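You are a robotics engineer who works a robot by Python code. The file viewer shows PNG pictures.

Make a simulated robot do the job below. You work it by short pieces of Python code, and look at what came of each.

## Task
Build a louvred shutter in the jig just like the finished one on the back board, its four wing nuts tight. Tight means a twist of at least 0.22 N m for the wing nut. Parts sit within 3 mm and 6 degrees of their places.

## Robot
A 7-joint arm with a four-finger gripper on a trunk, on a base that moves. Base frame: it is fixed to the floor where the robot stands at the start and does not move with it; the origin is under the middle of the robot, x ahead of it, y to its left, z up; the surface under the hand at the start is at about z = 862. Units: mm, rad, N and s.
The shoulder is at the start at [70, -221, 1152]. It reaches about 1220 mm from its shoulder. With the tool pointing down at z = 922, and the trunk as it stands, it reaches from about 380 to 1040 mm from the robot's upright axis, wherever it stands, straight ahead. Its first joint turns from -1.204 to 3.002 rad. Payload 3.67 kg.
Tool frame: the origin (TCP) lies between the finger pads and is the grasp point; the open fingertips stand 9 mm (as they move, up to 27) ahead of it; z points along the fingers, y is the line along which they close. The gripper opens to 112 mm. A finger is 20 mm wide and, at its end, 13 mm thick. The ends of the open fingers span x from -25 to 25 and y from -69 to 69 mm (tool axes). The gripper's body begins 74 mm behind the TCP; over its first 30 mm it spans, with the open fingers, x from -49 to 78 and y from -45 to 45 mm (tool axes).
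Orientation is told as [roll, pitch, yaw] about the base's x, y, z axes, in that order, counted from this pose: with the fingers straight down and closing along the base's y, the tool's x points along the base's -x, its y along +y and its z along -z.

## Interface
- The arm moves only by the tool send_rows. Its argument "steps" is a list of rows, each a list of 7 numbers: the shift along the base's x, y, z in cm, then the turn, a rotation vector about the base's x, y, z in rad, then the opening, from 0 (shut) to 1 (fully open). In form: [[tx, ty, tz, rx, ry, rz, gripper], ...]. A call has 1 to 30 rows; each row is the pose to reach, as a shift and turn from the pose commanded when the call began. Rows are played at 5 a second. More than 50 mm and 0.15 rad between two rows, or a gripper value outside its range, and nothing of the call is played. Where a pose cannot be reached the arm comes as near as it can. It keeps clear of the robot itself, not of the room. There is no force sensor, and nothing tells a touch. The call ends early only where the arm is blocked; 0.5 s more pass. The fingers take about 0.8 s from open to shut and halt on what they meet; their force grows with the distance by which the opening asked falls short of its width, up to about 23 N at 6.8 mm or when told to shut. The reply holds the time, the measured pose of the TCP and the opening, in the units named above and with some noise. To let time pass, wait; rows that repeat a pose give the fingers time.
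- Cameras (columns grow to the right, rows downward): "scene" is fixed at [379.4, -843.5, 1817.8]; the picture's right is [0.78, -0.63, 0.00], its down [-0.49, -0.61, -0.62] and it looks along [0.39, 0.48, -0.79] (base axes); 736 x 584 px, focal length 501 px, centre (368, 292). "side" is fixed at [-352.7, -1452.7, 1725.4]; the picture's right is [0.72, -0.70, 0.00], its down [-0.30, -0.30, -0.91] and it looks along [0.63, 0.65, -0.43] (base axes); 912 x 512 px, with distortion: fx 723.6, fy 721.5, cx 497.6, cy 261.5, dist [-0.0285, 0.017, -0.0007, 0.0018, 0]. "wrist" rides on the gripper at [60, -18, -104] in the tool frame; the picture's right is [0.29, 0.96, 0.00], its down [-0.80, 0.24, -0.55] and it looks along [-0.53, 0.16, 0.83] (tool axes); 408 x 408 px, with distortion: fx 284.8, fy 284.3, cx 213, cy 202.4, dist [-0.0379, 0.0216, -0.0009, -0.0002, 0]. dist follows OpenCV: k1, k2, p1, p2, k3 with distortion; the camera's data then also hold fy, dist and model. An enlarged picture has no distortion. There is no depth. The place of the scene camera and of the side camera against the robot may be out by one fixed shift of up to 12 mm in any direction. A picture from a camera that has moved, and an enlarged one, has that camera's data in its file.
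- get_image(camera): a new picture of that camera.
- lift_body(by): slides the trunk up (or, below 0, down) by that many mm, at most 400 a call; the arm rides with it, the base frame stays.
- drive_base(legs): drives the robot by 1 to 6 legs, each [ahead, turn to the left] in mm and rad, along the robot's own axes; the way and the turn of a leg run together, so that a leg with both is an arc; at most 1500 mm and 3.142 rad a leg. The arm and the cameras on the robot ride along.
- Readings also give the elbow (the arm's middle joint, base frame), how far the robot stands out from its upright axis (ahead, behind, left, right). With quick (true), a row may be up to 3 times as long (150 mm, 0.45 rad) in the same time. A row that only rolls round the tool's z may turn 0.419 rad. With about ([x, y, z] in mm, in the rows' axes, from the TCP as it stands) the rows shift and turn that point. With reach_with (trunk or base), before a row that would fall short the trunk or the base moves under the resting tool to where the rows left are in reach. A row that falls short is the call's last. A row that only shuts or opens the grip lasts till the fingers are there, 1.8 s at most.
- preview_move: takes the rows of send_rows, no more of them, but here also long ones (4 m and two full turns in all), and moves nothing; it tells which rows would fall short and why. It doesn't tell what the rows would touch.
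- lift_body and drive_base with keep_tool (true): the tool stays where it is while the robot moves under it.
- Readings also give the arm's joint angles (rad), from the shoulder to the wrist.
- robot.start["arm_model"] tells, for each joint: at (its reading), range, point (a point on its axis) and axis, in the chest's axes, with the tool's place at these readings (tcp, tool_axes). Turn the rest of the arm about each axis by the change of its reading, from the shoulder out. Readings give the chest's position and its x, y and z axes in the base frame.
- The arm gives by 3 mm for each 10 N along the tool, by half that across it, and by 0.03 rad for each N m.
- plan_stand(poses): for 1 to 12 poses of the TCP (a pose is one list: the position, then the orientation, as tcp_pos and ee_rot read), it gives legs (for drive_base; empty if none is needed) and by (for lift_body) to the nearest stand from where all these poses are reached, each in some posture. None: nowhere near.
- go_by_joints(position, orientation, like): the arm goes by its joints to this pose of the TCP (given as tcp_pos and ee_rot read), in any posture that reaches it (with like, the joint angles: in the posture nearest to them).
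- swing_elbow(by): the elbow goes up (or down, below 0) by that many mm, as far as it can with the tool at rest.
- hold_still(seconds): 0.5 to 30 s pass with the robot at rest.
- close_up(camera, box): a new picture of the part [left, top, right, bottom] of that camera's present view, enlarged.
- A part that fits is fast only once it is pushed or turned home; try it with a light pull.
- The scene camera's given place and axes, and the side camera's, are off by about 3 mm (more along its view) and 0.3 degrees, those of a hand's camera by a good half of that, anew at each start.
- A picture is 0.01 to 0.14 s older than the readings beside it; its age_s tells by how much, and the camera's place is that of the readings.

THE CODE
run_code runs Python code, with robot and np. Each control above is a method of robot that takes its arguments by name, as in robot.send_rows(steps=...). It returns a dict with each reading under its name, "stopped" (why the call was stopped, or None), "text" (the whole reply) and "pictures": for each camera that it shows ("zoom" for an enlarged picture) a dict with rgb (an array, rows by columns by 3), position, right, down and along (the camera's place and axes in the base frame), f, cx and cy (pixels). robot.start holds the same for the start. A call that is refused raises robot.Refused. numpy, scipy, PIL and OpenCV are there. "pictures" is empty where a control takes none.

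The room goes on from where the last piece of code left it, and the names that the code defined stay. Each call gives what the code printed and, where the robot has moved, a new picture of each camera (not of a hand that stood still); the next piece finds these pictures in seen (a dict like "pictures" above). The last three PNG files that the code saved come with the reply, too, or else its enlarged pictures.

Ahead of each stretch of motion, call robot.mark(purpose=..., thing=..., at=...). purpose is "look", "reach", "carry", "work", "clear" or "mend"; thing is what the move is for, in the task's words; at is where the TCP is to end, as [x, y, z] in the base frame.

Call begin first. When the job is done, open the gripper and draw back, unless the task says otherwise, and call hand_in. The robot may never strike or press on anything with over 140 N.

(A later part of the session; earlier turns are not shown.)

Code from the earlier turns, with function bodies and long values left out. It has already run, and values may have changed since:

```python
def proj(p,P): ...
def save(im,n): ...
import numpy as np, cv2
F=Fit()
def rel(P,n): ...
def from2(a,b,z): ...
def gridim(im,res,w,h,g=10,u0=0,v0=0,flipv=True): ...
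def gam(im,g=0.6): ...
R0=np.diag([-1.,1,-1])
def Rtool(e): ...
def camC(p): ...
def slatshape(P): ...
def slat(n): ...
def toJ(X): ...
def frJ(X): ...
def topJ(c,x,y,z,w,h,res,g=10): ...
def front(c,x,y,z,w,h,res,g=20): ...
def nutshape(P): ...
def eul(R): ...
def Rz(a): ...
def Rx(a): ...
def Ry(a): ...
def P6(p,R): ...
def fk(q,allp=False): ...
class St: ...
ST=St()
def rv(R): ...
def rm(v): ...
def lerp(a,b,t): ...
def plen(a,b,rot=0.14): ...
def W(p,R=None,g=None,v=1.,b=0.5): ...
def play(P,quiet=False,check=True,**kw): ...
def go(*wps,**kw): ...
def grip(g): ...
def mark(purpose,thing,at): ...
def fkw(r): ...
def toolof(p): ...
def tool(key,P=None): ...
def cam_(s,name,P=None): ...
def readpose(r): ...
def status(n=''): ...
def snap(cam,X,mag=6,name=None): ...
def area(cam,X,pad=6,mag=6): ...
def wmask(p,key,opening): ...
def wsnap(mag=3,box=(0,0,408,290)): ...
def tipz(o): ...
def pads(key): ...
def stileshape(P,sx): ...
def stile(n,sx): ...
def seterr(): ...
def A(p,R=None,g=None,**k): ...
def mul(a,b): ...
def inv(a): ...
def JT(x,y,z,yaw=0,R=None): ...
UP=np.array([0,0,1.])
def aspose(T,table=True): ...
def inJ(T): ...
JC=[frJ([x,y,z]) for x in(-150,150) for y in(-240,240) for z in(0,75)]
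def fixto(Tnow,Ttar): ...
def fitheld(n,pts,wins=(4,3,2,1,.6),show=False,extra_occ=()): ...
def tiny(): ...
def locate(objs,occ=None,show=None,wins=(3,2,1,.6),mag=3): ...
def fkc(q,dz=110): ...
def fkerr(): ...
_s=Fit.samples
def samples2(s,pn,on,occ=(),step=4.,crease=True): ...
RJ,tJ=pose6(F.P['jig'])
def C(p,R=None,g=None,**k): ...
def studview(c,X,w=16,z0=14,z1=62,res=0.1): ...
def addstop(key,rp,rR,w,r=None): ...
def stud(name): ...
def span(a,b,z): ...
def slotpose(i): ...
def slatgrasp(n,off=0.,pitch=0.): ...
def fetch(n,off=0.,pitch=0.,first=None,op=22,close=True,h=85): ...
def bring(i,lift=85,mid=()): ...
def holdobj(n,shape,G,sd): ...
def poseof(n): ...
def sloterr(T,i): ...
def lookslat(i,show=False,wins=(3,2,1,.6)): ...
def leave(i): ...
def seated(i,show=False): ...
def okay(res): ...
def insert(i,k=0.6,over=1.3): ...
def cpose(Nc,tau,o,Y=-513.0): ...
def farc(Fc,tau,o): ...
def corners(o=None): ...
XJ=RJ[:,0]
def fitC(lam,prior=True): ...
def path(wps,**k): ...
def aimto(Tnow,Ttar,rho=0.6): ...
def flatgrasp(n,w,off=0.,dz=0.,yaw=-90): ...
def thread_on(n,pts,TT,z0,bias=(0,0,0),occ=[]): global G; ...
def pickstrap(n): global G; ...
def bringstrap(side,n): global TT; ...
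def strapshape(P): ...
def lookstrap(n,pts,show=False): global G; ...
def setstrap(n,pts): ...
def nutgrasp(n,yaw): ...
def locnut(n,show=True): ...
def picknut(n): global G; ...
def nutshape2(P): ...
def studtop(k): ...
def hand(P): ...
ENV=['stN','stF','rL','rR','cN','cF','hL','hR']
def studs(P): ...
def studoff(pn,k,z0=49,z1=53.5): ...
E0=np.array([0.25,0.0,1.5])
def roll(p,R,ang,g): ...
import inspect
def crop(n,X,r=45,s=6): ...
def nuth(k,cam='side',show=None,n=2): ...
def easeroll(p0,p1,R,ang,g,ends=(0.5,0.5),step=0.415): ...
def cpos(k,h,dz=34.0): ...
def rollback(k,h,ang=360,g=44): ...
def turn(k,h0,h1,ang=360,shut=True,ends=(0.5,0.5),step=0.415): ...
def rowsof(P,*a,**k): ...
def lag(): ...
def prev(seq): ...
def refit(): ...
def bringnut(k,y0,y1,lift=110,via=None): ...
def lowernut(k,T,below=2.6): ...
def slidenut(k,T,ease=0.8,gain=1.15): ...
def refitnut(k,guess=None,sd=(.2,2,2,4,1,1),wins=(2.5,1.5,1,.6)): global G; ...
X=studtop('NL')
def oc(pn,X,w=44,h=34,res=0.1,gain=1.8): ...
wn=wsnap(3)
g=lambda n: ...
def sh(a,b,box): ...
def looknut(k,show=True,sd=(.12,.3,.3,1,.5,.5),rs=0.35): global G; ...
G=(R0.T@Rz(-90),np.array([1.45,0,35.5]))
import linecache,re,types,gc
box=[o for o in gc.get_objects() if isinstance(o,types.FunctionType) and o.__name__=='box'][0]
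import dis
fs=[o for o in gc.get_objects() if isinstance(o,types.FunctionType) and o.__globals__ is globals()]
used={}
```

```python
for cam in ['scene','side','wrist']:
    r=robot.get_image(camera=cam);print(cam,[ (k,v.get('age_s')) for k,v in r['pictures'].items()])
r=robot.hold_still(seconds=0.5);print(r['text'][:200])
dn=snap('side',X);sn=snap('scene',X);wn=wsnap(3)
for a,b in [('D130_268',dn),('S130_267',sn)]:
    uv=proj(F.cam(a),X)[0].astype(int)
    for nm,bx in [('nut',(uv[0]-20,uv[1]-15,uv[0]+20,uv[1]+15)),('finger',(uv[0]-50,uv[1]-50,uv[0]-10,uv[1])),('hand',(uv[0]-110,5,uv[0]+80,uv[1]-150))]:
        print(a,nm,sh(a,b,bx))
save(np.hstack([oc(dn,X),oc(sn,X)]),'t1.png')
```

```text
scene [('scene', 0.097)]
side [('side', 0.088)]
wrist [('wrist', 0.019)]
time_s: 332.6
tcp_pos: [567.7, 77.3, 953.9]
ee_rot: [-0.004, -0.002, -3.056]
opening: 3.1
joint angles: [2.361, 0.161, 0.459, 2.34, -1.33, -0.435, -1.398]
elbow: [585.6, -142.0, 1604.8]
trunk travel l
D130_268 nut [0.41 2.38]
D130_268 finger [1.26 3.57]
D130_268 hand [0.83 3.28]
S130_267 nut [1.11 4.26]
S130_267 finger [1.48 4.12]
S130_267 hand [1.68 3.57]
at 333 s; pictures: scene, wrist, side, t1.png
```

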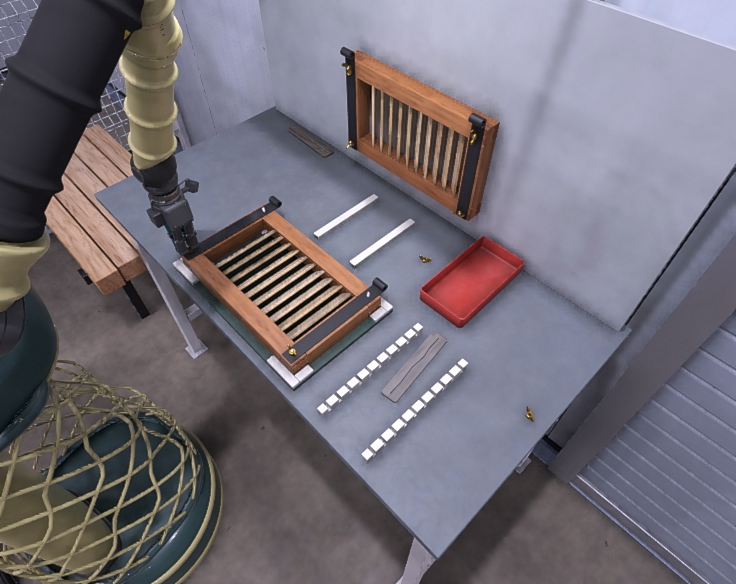

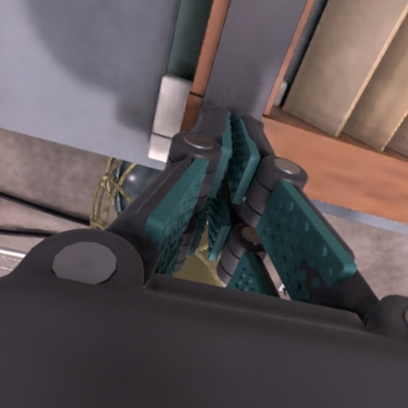

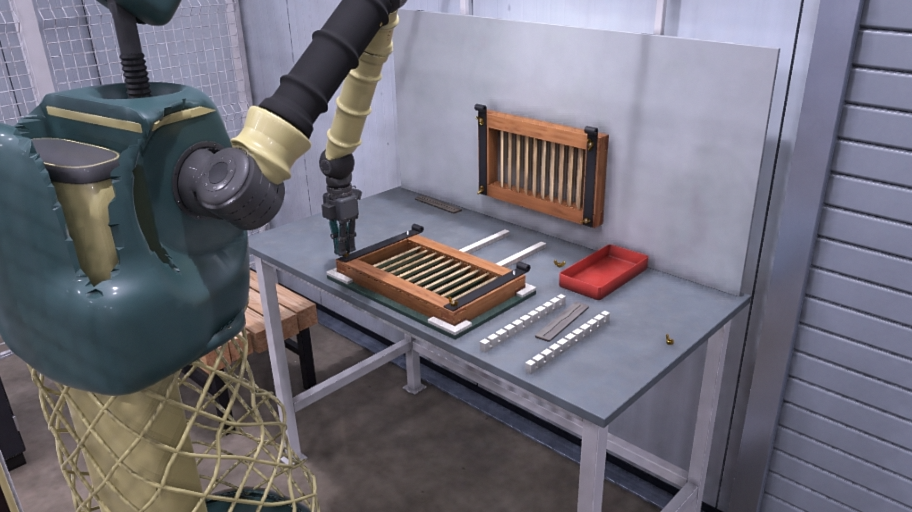

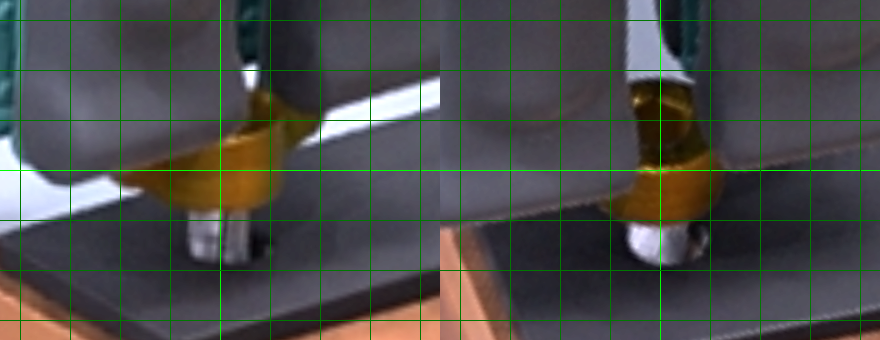

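```python
def firstturn(k,ang,gx,gz,h0=52.2):
    X=stud(k);c=np.array([X[0]-E0[0],X[1]-E0[1],tJ[2]+h0+gz-E0[2]]);R=ST.cR
    at=lambda p,R_:p-R_@np.array([gx,0,0])
    P=[((at(c,R)+ST.cp)/2,R,0),(at(c,R),R,0)]+[(at(p,R_),R_,0) for p,R_,_ in easeroll(c,c-UP*ang/360,R,-ang,0,ends=(.4,.5))]
    mark('work','wing nut',P[-1][0]);play(P);fkerr()
print(nuth('NL'))
firstturn('NL',300,1.4,35.5);h=nuth('NL',show='t1.png');print(ST.r['text'])
```

```text
NL nut underside z 54.80  off -0.50  score 1.55 [54.8 54.8]
54.79999999999944
#131 t=336.1 rows 16 tool [569.39  74.88 949.4 ] err [-0.33 -0.5   1.59] rot [-0.31  0.18 -0.11] open 3.1 q [ 2.5  -0.26  0.23  2.33  0.45 -0.15  2.19]
   fk err [-0.36  0.11  2.5 ] [-0.36  0.13 -0.11] elbow [472.5, 44.3, 1639.7] chest [70.1, 9.0, 1261.9]
NL nut underside z 51.40  off 0.35  score 0.65 [51.4 51.4]
time_s: 336.1
tcp_pos: [569.8, 75.0, 949.6]
ee_rot: [-0.001, -0.005, -2.008]
opening: 3.1
joint angles: [2.503, -0.262, 0.229, 2.334, 0.447, -0.147, 2.192]
elbow: [472.5, 44.3, 1639.7]
joints allow a turn about the tool's z of: [0.0, -6.283]
trunk travel left (down, up): [-710.0, 130.0]
robot x, y, heading: [71.2, 5.2, 0.286]
stands out: [552.0, 280.0, 300.0, 304.0]
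chest position: [70.1, 9.0, 1261.9]
chest axes: [[0.9593, 0.2822, -0.0002], [-0.2822, 0.9593, 0.0005], [0.0004, -0.0005, 1.0]]
at 336 s; pictures: scene, wrist, side, t1.png
```

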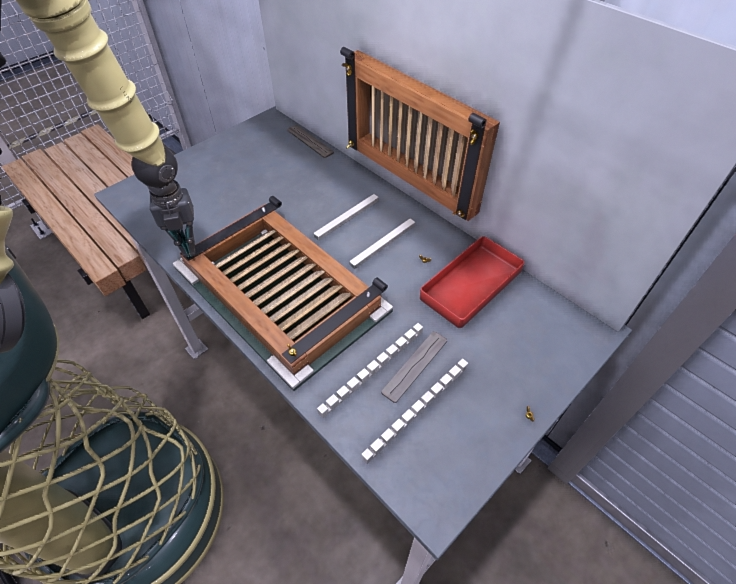

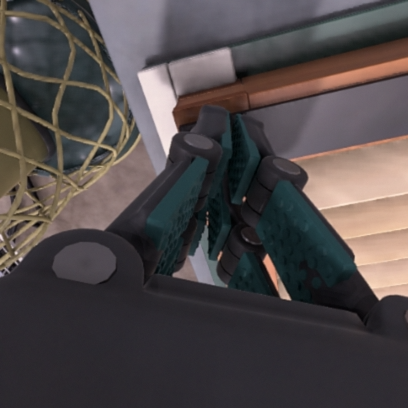

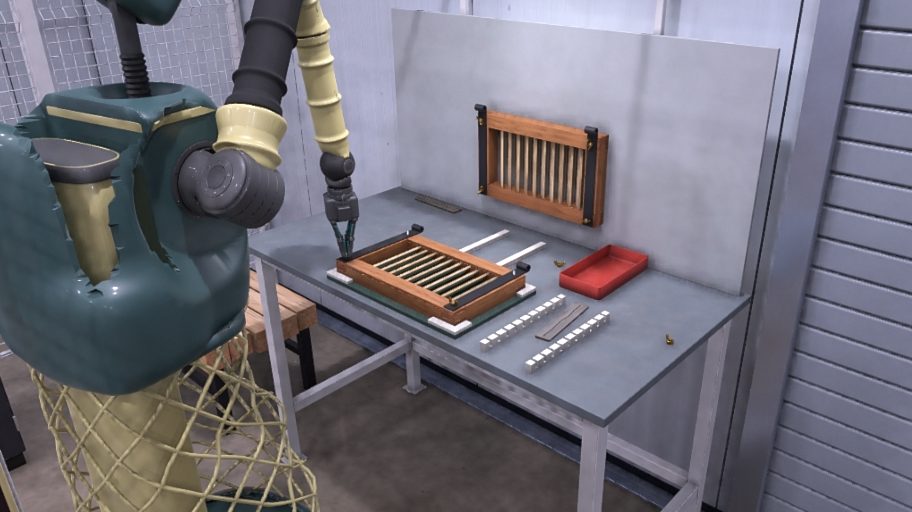

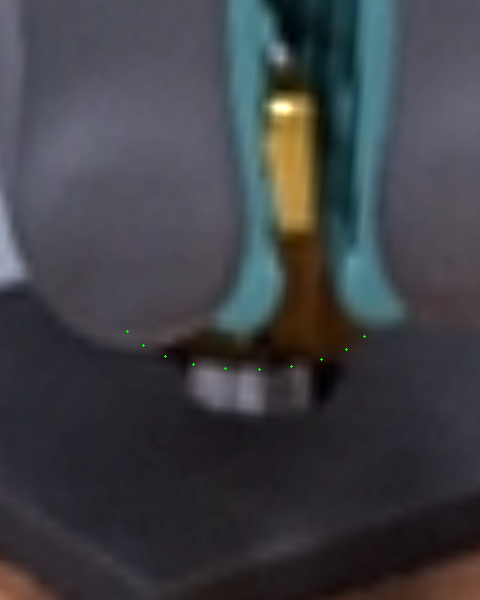

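```python
h=51.3
for i,a in enumerate([330,360]):
    rollback('NL',h);turn('NL',h,h-a/360,ang=a);h-=a/360
    hm=nuth('NL',show='t%d.png'%(i+1));print(ST.r['text'].split('\n')[6])
    if ST.open>4.2 or ST.r['stopped']: break
```

```text
#132 t=341.2 rows 18 tool [570.05  77.79 949.55] err [-0.27  1.15  1.4 ] rot [ 0.03 -0.07  0.22] open 44.3 q [ 2.24  0.35  0.6   2.33 -1.48 -0.67 -2.37]
#133 t=345.0 rows 16 tool [569.99  76.79 949.1 ] err [-0.33  0.14  1.87] rot [ 0.08 -0.02 -0.29] open 3.0 q [ 2.49 -0.21  0.25  2.33  0.07 -0.13  2.03]
NL nut underside z 50.57  off 0.50  score 0.79 [50.6  50.55]
joints allow a turn about the tool's z of: [0.698, -6.283]
#134 t=349.3 rows 18 tool [570.08  77.38 948.87] err [-0.23  0.73  1.64] rot [ 0.16 -0.1   0.15] open 44.1 q [ 2.22  0.37  0.62  2.33 -1.5  -0.7  -2.88]
#135 t=353.8 rows 18 tool [570.08  77.91 947.59] err [-0.24  1.26  1.36] rot [ 0.32  0.09 -0.05] open 3.1 q [ 2.48 -0.2   0.26  2.33  0.03 -0.12  2.06]
NL nut underside z 49.80  off 0.20  score 0.59 [49.8 49.8]
joints allow a turn about the tool's z of: [0.873, -6.283]
at 354 s; pictures: scene, wrist, side, t1.png, t2.png
```

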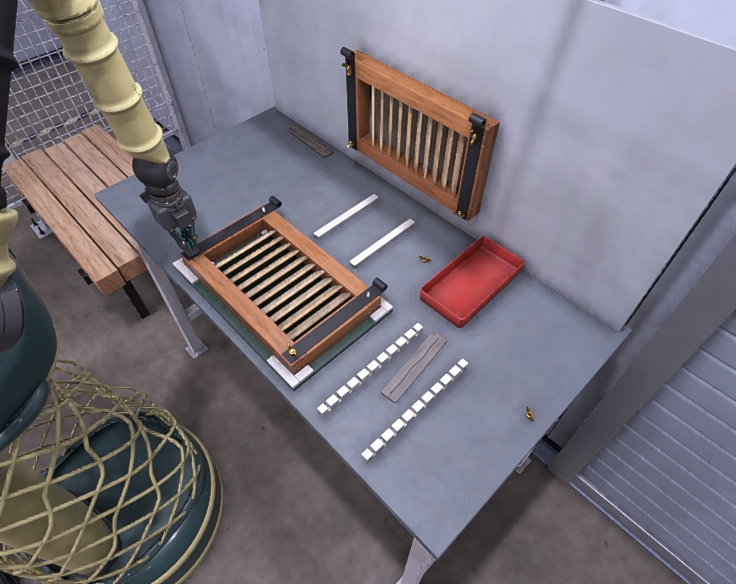

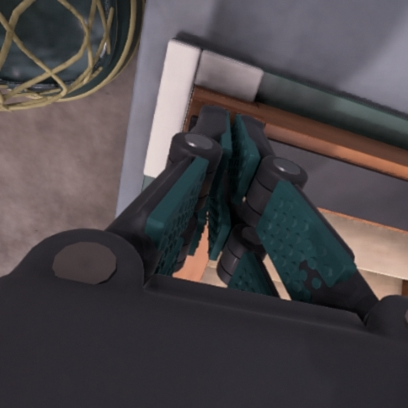

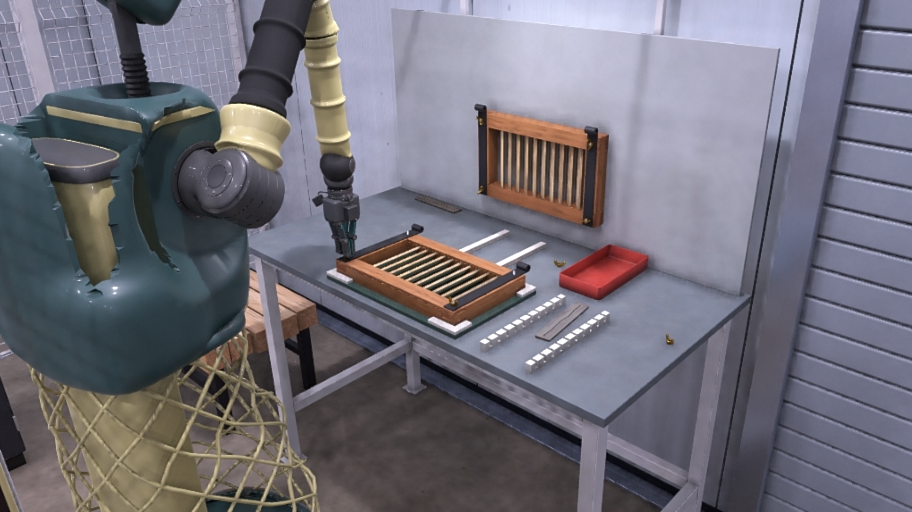

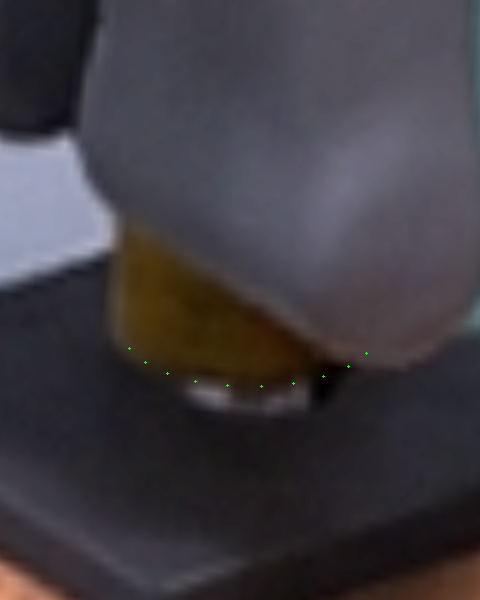

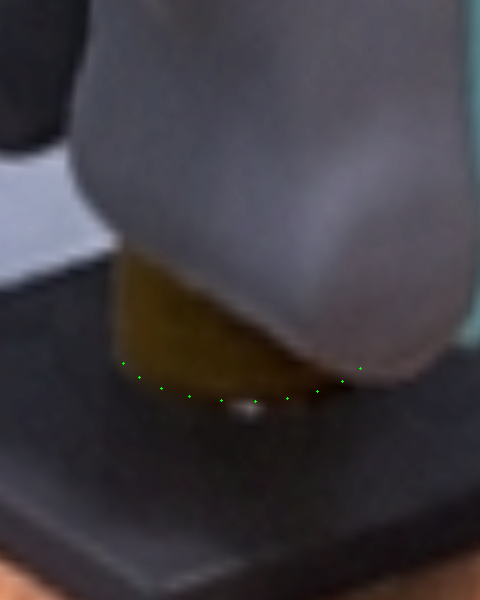

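```python
h=49.5
rollback('NL',h);turn('NL',h,h-1);h-=1
hm=nuth('NL',show='t1.png')
if ST.open<4.2:
    rollback('NL',h);turn('NL',h,h-300/360,ang=300);h-=300/360
    if ST.open<4.2: turn('NL',h,h-60/360,ang=60,shut=False,ends=(1,1));h-=60/360
    hm=nuth('NL',show='t2.png')
print(h,lag())
```

```text
#136 t=358.3 rows 18 tool [570.34  76.71 947.53] err [0.02 0.06 1.19] rot [ 0.02 -0.05  0.03] open 43.9 q [ 2.22  0.37  0.62  2.33 -1.5  -0.7  -2.88]
#137 t=362.5 rows 18 tool [569.83  76.55 946.93] err [-0.49 -0.1   1.58] rot [ 0.34  0.28 -0.47] open 3.1 q [ 2.48 -0.19  0.26  2.33 -0.08 -0.12  2.18]
NL nut underside z 48.57  off 0.20  score 0.57 [48.55 48.6 ]
#138 t=366.8 rows 18 tool [570.52  76.65 947.03] err [0.21 0.   1.68] rot [-0.09  0.12  0.09] open 44.2 q [ 2.21  0.38  0.63  2.33 -1.5  -0.71 -2.89]
#139 t=370.6 rows 15 tool [570.65  76.45 946.8 ] err [ 0.34 -0.2   2.29] rot [ 0.18  0.05 -0.25] open 3.1 q [ 2.45 -0.11  0.3   2.33 -0.71 -0.15  1.74]
#140 t=371.6 rows 3 tool [570.28  76.58 946.54] err [-0.03 -0.07  2.2 ] rot [-0.02  0.31 -0.13] open 3.1 q [ 2.47 -0.18  0.26  2.33 -0.14 -0.13  2.23]
NL nut underside z 47.47  off 0.40  score 0.62 [47.45 47.5 ]
47.5 -0.08440420454857164
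at 372 s; pictures: scene, wrist, side, t1.png, t2.png
```

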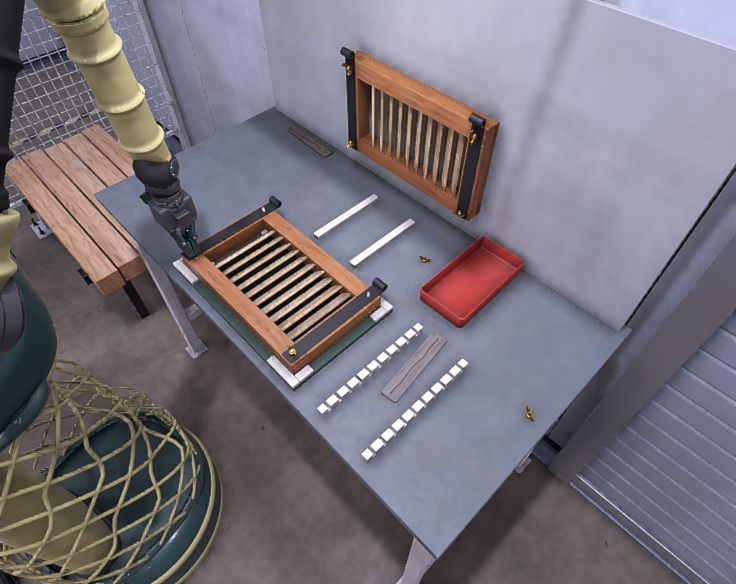

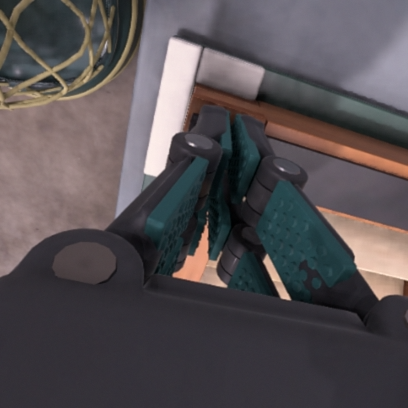

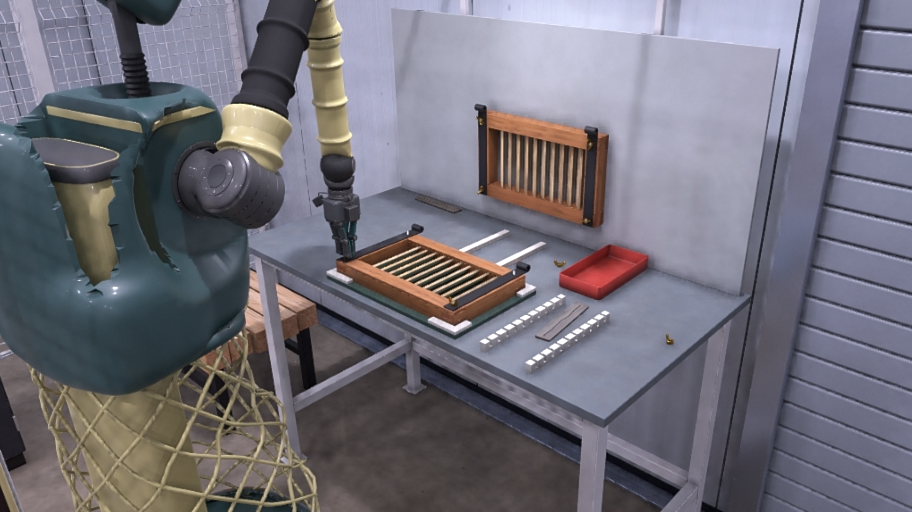

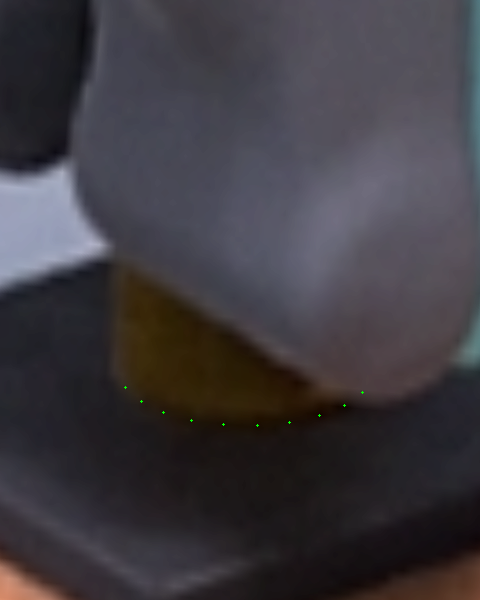

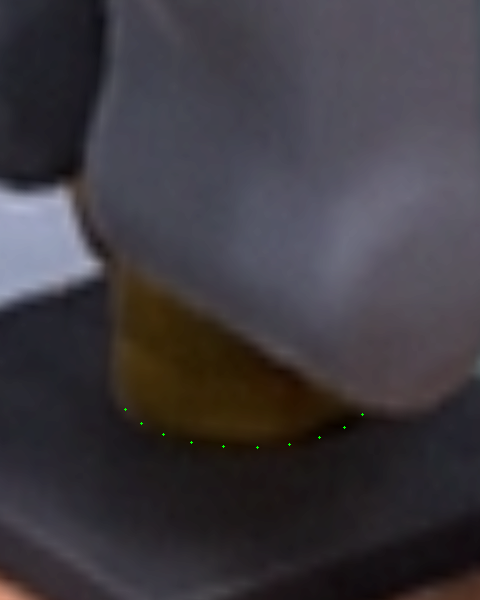

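```python
def snug(k,h,steps,shut=True):
    tot=0;LOG=[]
    for i,a in enumerate(steps):
        turn(k,h,h-a/360,ang=a,shut=(shut and i==0),ends=(1,1));h-=a/360;tot+=a;LOG.append((tot,ST.open,round(float(lag()),2)))
        if ST.open>4.4 or lag()>0.9 or ST.r['stopped']: break
    print(LOG);return h
rollback('NL',h);h=snug('NL',h,[60]+[42]*7)
wn=wsnap(3);save(F.pics[wn]['rgb'],'t2.png')
```

```text
#141 t=375.8 rows 18 tool [569.45  76.96 946.22] err [-0.86  0.31  1.87] rot [0.15 0.08 0.32] open 43.8 q [ 2.21  0.37  0.62  2.33 -1.51 -0.7  -2.88]
#142 t=377.2 rows 4 tool [569.98  76.83 945.87] err [-0.34  0.18  1.69] rot [ 0.2  -0.04  0.05] open 3.3 q [ 2.24  0.33  0.59  2.33 -1.49 -0.65 -1.83]
#143 t=378.0 rows 2 tool [570.84  77.18 945.08] err [0.52 0.53 1.02] rot [-0.24  0.09  0.17] open 3.3 q [ 2.26  0.3   0.56  2.33 -1.46 -0.61 -1.12]
#144 t=379.3 rows 2 tool [570.75  77.03 944.92] err [0.43 0.38 0.98] rot [0.05 0.07 0.16] open 3.3 q [ 2.29  0.25  0.52  2.33 -1.44 -0.55 -0.39]
#145 t=380.4 rows 2 tool [570.57  76.87 944.8 ] err [0.25 0.22 0.97] rot [ 0.16 -0.23  0.13] open 3.5 q [ 2.33  0.18  0.47  2.33 -1.4  -0.46  0.33]
#146 t=381.2 rows 2 tool [570.72  77.04 944.54] err [0.41 0.39 0.82] rot [ 0.08 -0.26  0.5 ] open 3.5 q [ 2.38  0.07  0.4   2.33 -1.28 -0.34  0.97]
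#147 t=381.9 rows 2 tool [570.25  76.62 947.48] err [-0.06 -0.03  3.88] rot [0.07 0.18 1.19] open 23.0 q [ 2.43 -0.03  0.34  2.33 -1.02 -0.23  1.47]
[(60, 3.3, 0.1), (102, 3.3, 0.15), (144, 3.3, 0.15), (186, 3.5, 0.04), (228, 3.5, 0.5), (270, 23.0, 1.19)]
at 382 s; pictures: scene, wrist, side, t2.png
```

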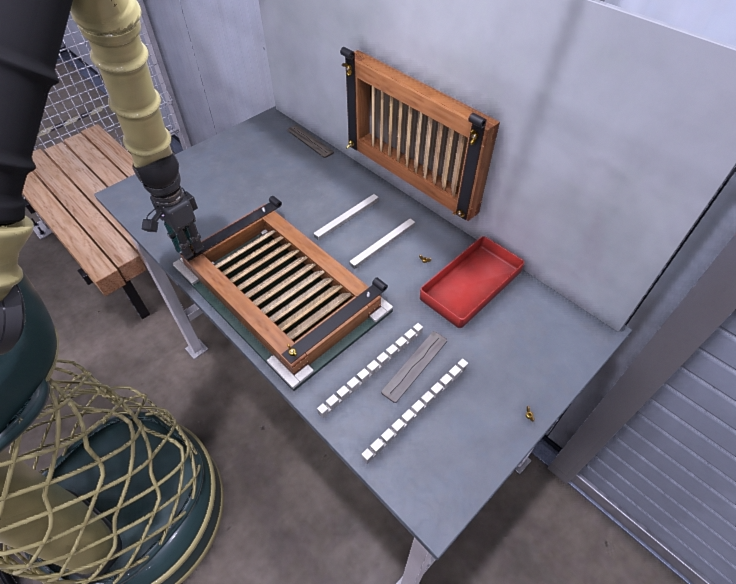

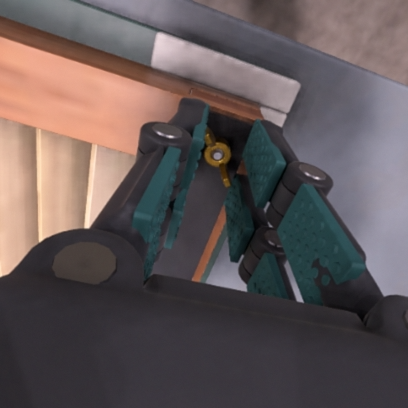

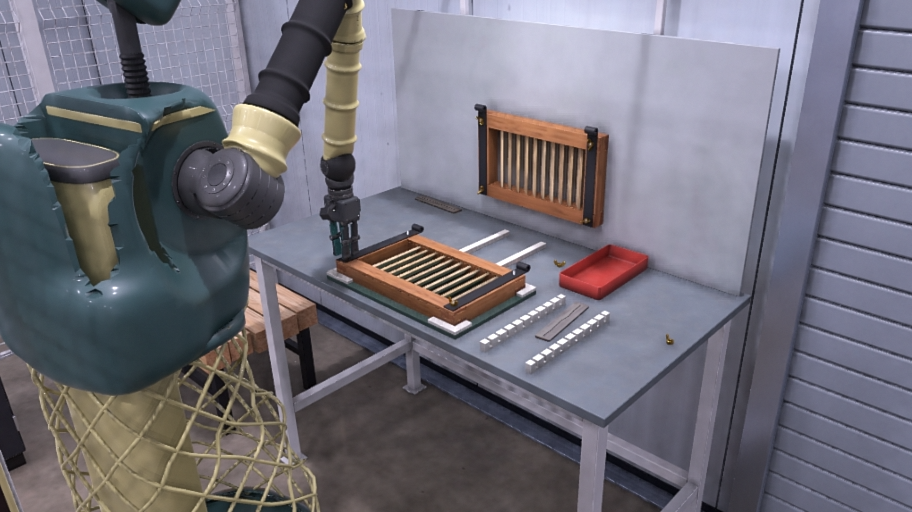

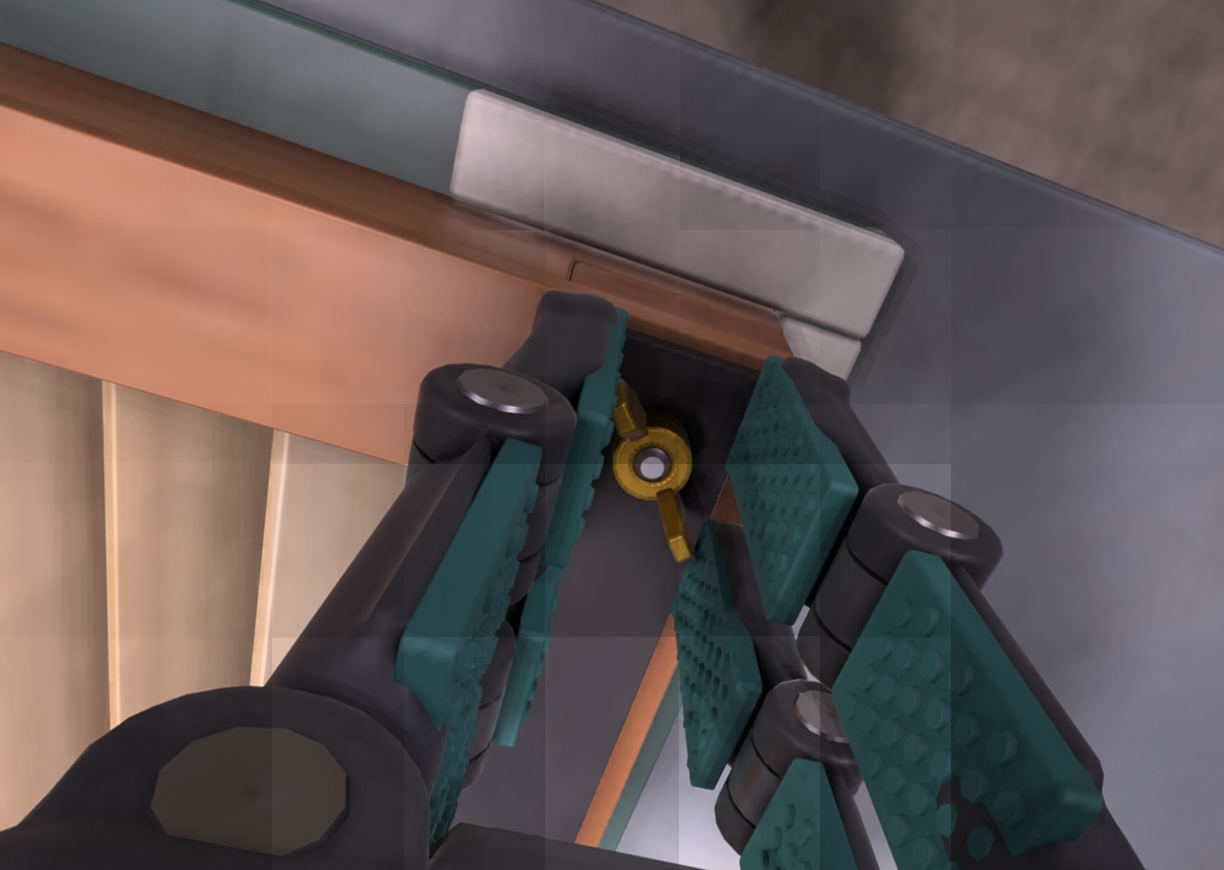

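```python
YAW=5.
X4=rel(F.P,'n4')[1];print(F.P['n4'],toJ(X4))
sn=snap('scene',X4+[0,-25,10]);dn=snap('side',X4+[0,-25,10])
save(F.draw(sn,['n4'],scale=1.4,pad=900,step=2),'t1.png');save(F.draw(dn,['n4'],scale=1.4,pad=900,step=2),'t2.png')
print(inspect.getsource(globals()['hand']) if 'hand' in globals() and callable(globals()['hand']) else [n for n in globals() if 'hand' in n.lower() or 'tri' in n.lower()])
```

```text
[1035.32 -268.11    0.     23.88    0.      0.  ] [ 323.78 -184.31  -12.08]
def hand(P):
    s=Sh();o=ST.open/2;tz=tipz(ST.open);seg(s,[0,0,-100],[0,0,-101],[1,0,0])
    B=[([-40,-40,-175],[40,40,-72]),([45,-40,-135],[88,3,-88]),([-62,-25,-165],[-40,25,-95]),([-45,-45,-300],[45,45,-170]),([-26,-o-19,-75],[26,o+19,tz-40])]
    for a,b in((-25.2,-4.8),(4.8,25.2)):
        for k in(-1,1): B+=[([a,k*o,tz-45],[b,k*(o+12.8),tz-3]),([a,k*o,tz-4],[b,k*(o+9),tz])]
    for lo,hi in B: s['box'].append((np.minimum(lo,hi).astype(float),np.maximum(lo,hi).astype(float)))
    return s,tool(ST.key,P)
at 382 s; pictures: t1.png, t2.png
```

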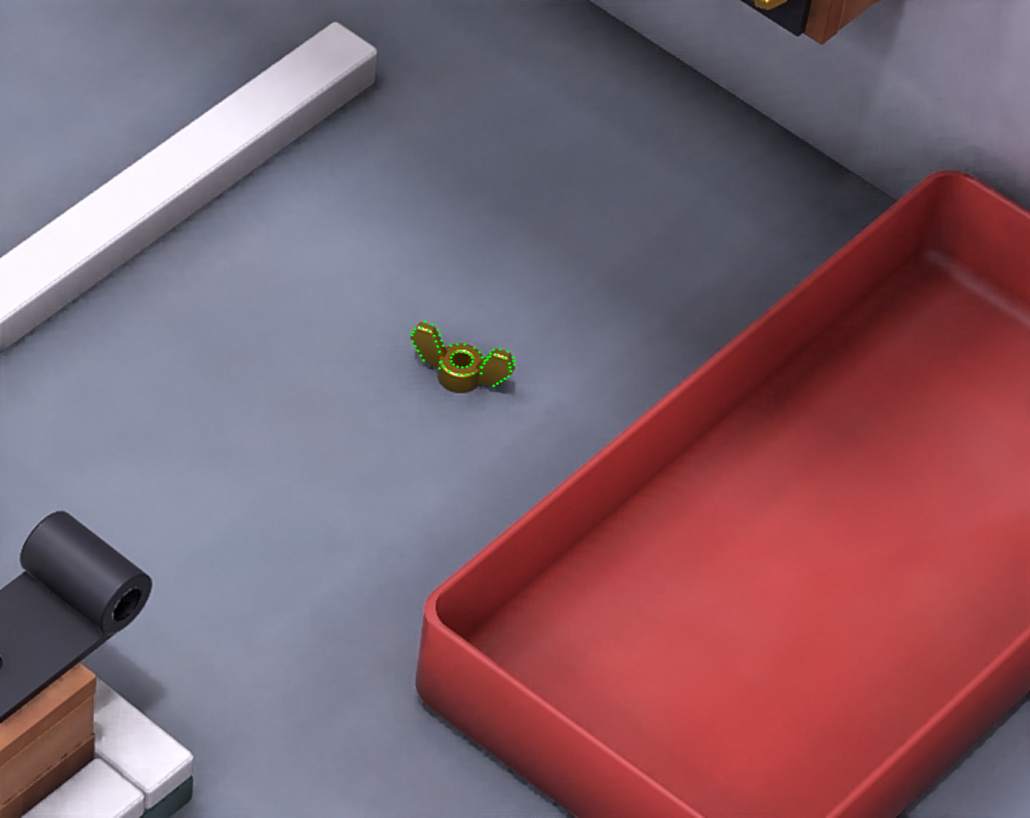

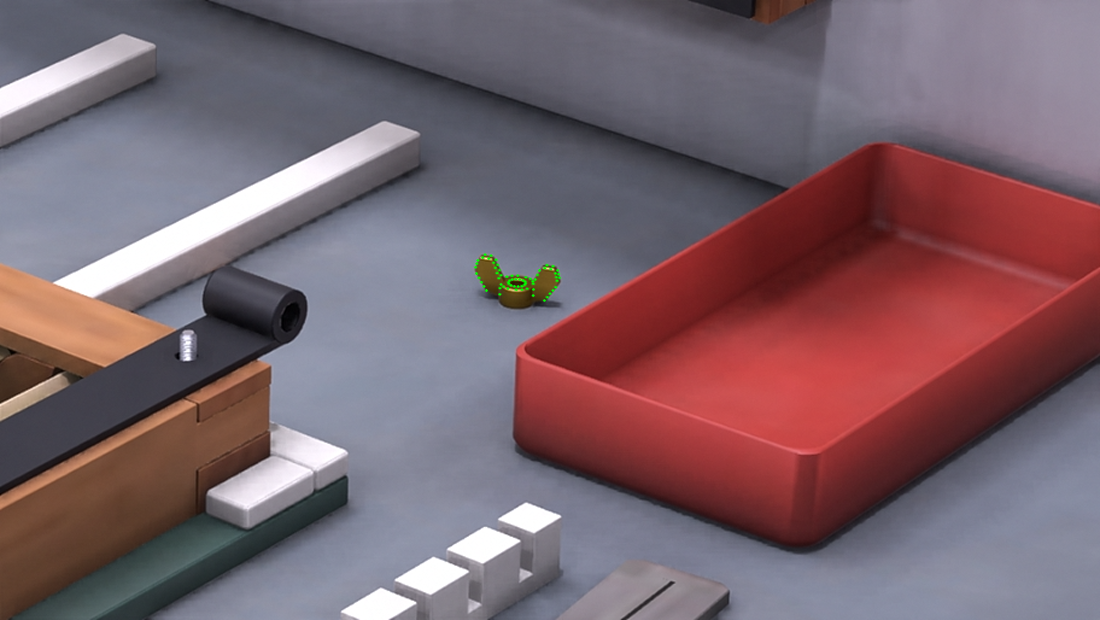

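```python
def ray_(pn,uv):
    c=F.cam(pn);d=c['along']+c['right']*(uv[0]-c['cx'])/c['f']+c['down']*(uv[1]-c['cy'])/c['f'];return c['position'],d/np.linalg.norm(d)
def tri_(obs):
    A=np.zeros((3,3));b_=np.zeros(3)
    for pn,uv in obs:
        o,d=ray_(pn,uv);M=np.eye(3)-np.outer(d,d);A+=M;b_+=M@o
    return np.linalg.solve(A,b_)
print(F.pics[sn]['rgb'].shape,F.pics[dn]['rgb'].shape)
s_=1030/F.pics[sn]['rgb'].shape[1];d_=1100/F.pics[dn]['rgb'].shape[1]
for nm,a_,b2 in [('nut',(461,358),(517,283)),('rim near',(427,603),(517,350)),('rim far',(940,172),(878,143))]:
    print(nm,toJ(tri_([(sn,np.array(a_)/s_),(dn,np.array(b2)/d_)])))
for z in (25,28,31):
    o=[]
    for pn,uv in [(sn,np.array((700,371))/s_),(sn,np.array((560,489))/s_)]:
        p_,d=ray_(pn,uv);o.append(toJ(p_+d*(tJ[2]+z-p_[2])/d[2]))
    print(z,o)
tiny()
```

```text
(584, 736, 3) (514, 912, 3)
nut [ 324.52 -183.62   -4.99]
rim near [ 225.2  -256.22   26.41]
rim far [ 463.94 -252.97   27.44]
25 [array([ 349.26, -252.55,   25.  ]), array([ 285.03, -253.9 ,   25.  ])]
28 [array([ 346.9 , -254.01,   28.  ]), array([ 282.89, -255.36,   28.  ])]
31 [array([ 344.55, -255.48,   31.  ]), array([ 280.74, -256.82,   31.  ])]
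at 382 s; pictures: t1.png
```

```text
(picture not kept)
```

```python
s0=robot.get_image(camera='scene')['pictures']['scene'];d0=robot.get_image(camera='side')['pictures']['side']
def rr(c,uv):
    x=np.array([(uv[0]-c['cx'])/c['f'],(uv[1]-c['cy'])/c.get('fy',c['f'])])
    d=c['along']+c['right']*x[0]+c['down']*x[1];return np.array(c['position']),d/np.linalg.norm(d)
def t2(a_,b2):
    A=np.zeros((3,3));b_=np.zeros(3)
    for c,uv in((s0,a_),(d0,b2)):
        o,d=rr(c,uv);M=np.eye(3)-np.outer(d,d);A+=M;b_+=M@o
    return toJ(np.linalg.solve(A,b_))
print('nut4',t2((424,259),(559,263)),'model knuckle',t2((478,121),(591,131)),'model lower nut',t2((461,212),(586,219)),'model upper nut',t2((473,137),(591,146)))
Rg,pg=nutgrasp('n4',-60);print(pg,np.degrees(rv(Rg@R0.T)))
for y in (-66,114):
    print(y,prev([(ST.cp+UP*60,YAW),(pg+UP*100,y),(pg,y),(pg+UP*110,y),(cpos('FL',56)+UP*30,198),(cpos('FL',52),198)]+[(cpos('FL',52),yy) for yy in np.arange(178,-163,-20)])[:300])
tiny()
```

```text
nut4 [ 318.36 -187.9     7.73] model knuckle [ 423.44 -200.32  361.52] model lower nut [ 422.49 -201.76  110.93] model upper nut [ 427.72 -196.55  318.95]
[1035.32 -268.11  885.7 ] [  0.     0.   -66.12]
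-66 every row is in reach
114 every row is in reach
at 382 s; pictures: scene, wrist, side, t1.png
```

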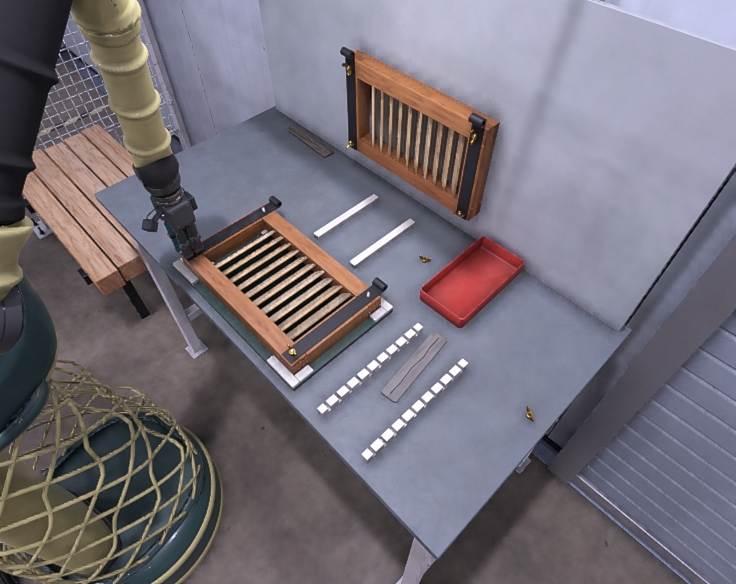

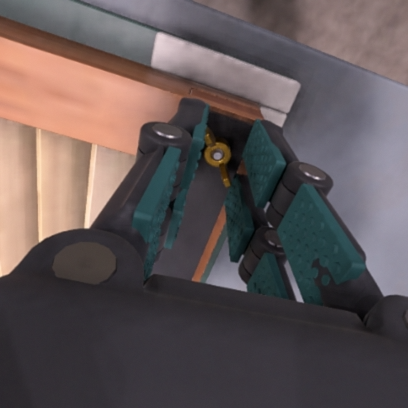

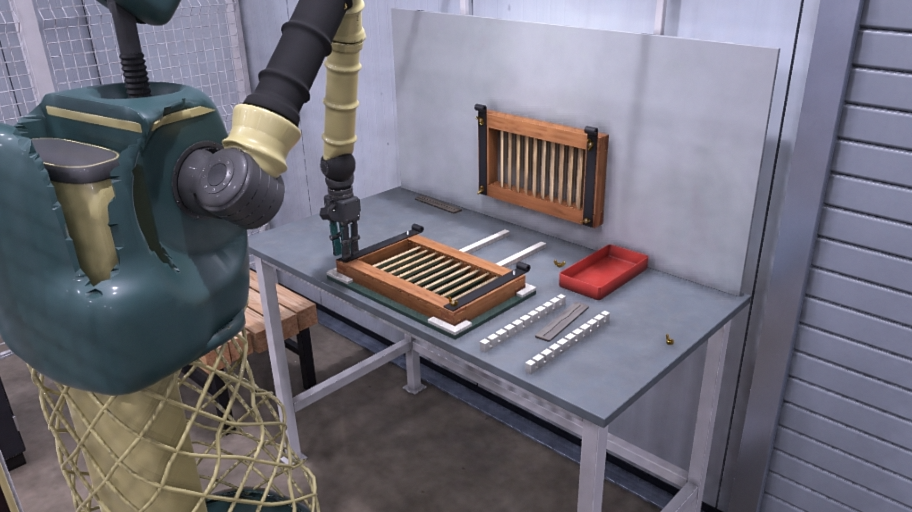

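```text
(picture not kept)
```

```python
Rg,pg=nutgrasp('n4',110)
mark('clear','wing nut',ST.cp+UP*40)
grip(32)
mark('reach','wing nut',pg)
go(W(ST.cp+UP*55,ST.cR,32,v=.5,b=.5),C(pg+UP*125-XJ*25,Rg,22,b=.5),C(pg+UP*24,Rg,v=.45),C(pg+UP*12,Rg,v=.07))
locnut('n4')
```

```text
#148 t=387.5 rows 24 tool [1034.49 -268.47  897.02] err [-0.59 -0.36  0.82] rot [-0.03  0.18 -0.07] open 22.0 q [ 1.93  0.8   0.58  1.26 -1.03 -1.   -1.53]
T148 [ 1.28  0.31 -0.2   0.   -0.01 -0.01] +- [0.17 0.21 0.54 0.06 0.06 0.06]
W148_287/n4 n92 0.06
err [ 0.7  -0.05  0.62] [-0.03  0.18 -0.08]
at 388 s; pictures: scene, wrist, side, t1.png
```

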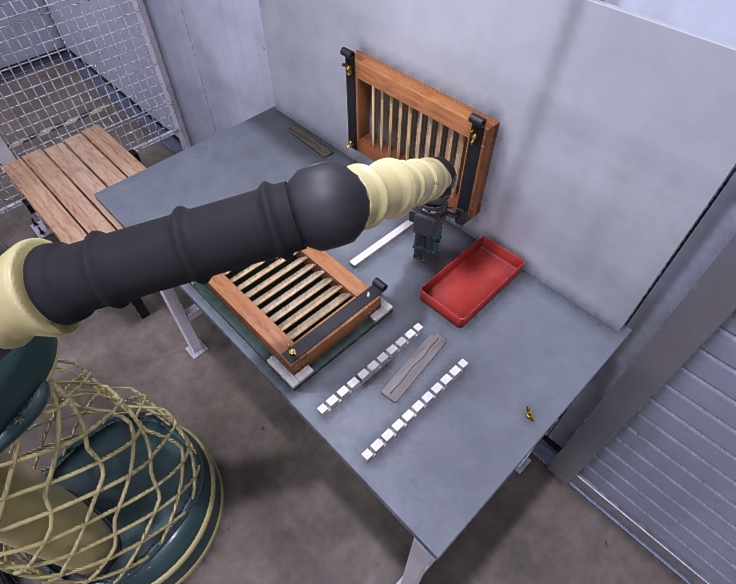

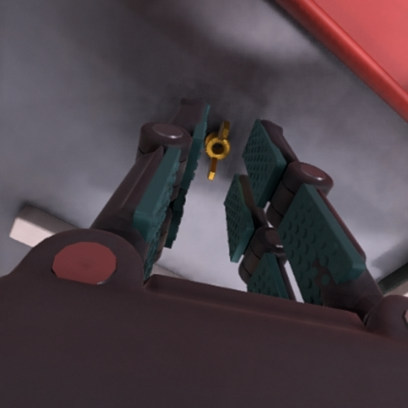

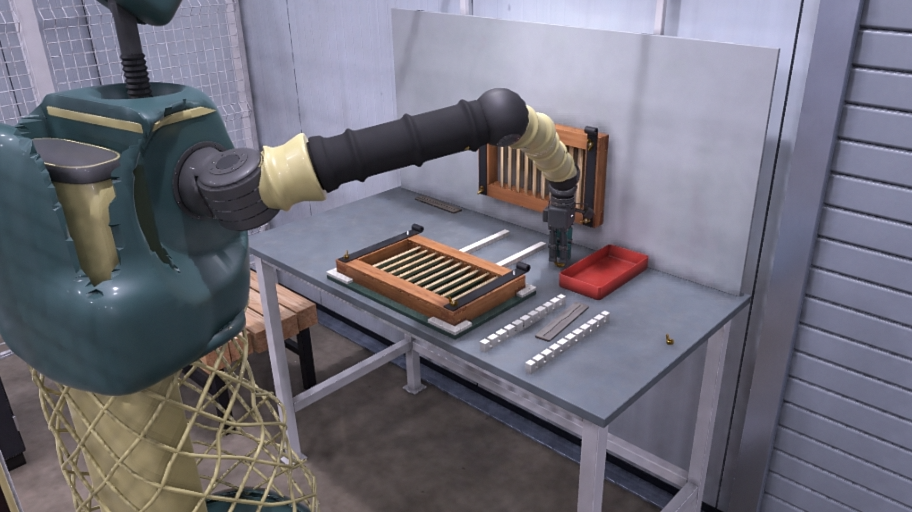

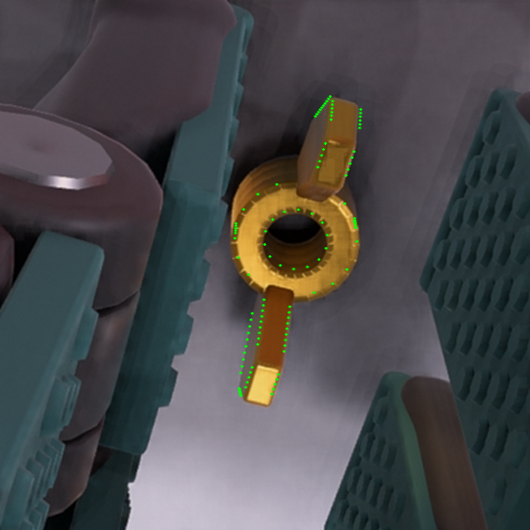

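```python
sa=area('scene',JC);da=area('side',JC)
print({k:toJ(stud(k))[:2] for k in ['NL','NR','FL','FR']})
for k in ['FL','FR']: print(k,[round(studoff(pn,k)[1],2) for pn in (sa,da)])
ims=[np.hstack([studoff(pn,k)[2] for pn in (sa,da)]) for k in ['FL','FR']]
save(cv2.resize(np.hstack(ims),None,fx=2,fy=2),'t1.png')
save(F.pics[da]['rgb'],'t2.png');print(F.P['stF'],F.P['cF'],F.P['hL'],F.P['hR'],F.P['strapdim'])
```

```text
{'NL': array([-109.85,  198.87]), 'NR': array([-109.66, -197.13]), 'FL': array([110.04, 198.45]), 'FR': array([ 110.51, -197.55])}
FL [np.float64(-1.6), np.float64(0.45)]
FR [np.float64(-0.1), np.float64(-0.1)]
[ 806.82 -102.26   11.9  -175.03    0.      0.19] [ 807.55 -101.98   48.12    4.96    0.01    0.02] [680.55  84.38  56.57  94.83  -0.02  -0.14] [ 713.98 -308.37   56.29   95.2    -0.04    0.03] [127.71 140.    32.04   2.9  219.82   3.73 147.94   9.78   9.75]
at 388 s; pictures: t1.png, t2.png
```

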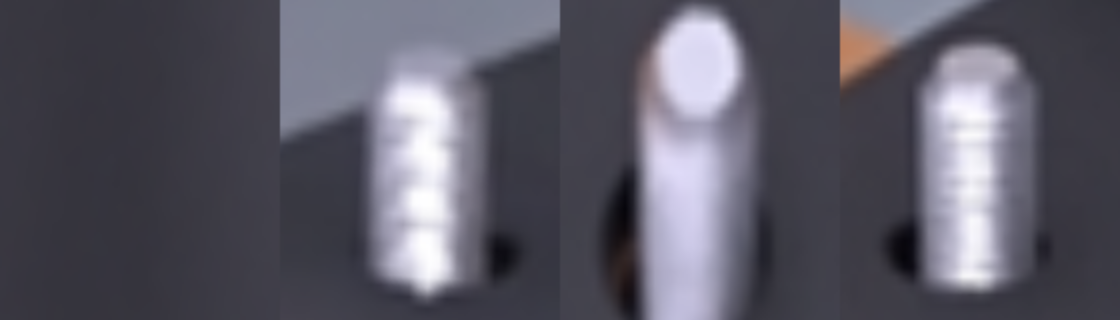

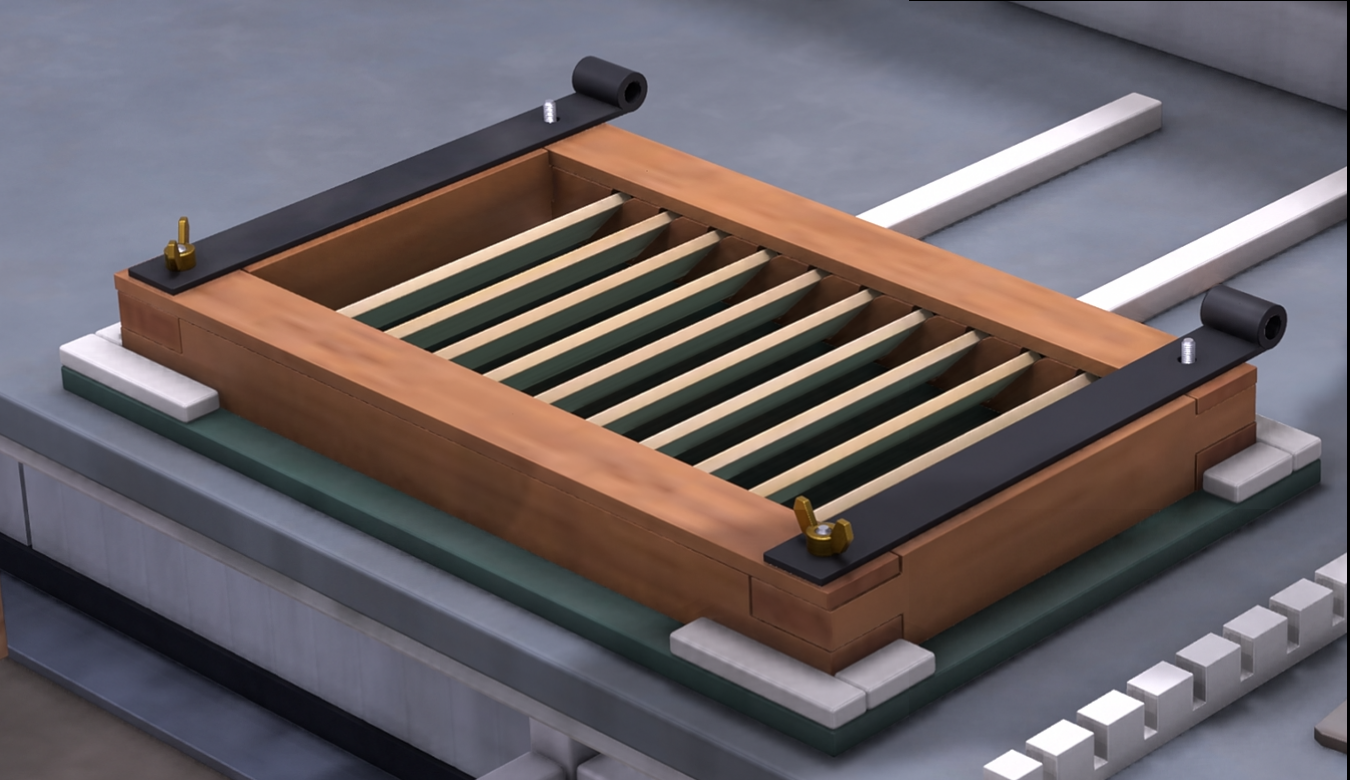

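```python
_stud=stud;SO={'FL':studoff(da,'FL')[0]*0.35,'FR':studoff(da,'FR')[0]*-0.1}
def stud(k): return _stud(k)+SO.get(k,0)
def bringnut(k,y0,y1,lift=105,back=0,hover=2.5):
    Rt=Rz(y1)@R0;pt=studtop(k)-Rt@G[1];mark('carry','wing nut',pt)
    p0=ST.cp+UP*lift-XJ*back;p1=pt+UP*42-E0;Ry_=lambda s:Rz(y0+(y1-y0)*s)@R0
    go(W(ST.cp+UP*22,ST.cR,v=.5,b=.4),W(p0,Ry_(.06),v=.8,b=.45),W((p0+p1)/2,Ry_(.53),b=.5),W(p1,Rt,b=.5),C(pt+UP*10,Rt,v=.25),C(pt+UP*hover,Rt,v=.05));fkerr()
picknut('n4')
if 2.5<ST.open<4.5:
    bringnut('FL',113.88,175,back=25);T=looknut('FL',sd=(.2,1,1.,2,1,1),rs=.08)
```

```text
#149 t=388.9 rows 5 tool [1035.15 -267.78  886.02] err [0.34 0.3  1.29] rot [ 0.02  0.2  -0.05] open 3.2 q [ 1.9   0.8   0.6   1.25 -1.04 -0.99 -1.52]
G [ 0.44 -0.13 35.65] open 3.2
#150 t=393.3 rows 18 tool [788.95  95.39 958.24] err [-0.33  0.56  2.64] rot [-0.13 -0.12 -0.23] open 3.2 q [ 2.05  0.5   0.75  1.86 -1.26 -0.94 -1.69]
   fk err [0.1  0.66 1.48] [-0.15 -0.03 -0.22] elbow [673.2, -281.3, 1454.1] chest [70.9, 9.7, 1261.5]
stF n27 0.15; rL n12 0.30; cF n25 0.08; hL n28 0.06; jig n91 0.07 [ 0.71 -0.79 -1.05 -0.    0.01 -0.06]
T150 [ 0.74 -0.79 -0.85 -0.01  0.01 -0.06] +- [0.11 0.12 0.31 0.07 0.07 0.05]
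dH [ 0.03  0.26  1.52 -1.67  0.46 -0.06] +- [0.18 0.23 0.35 1.27 0.91 0.93]
S150_293/H n27 0.24; D150_294/H n38 0.20
nut - stud top [-0.05 -0.26  4.31] G [ 0.18 -0.03 34.14]
err [ 0.41 -0.23  1.79] [-0.14 -0.11 -0.29]
at 393 s; pictures: scene, wrist, side, t1.png
```

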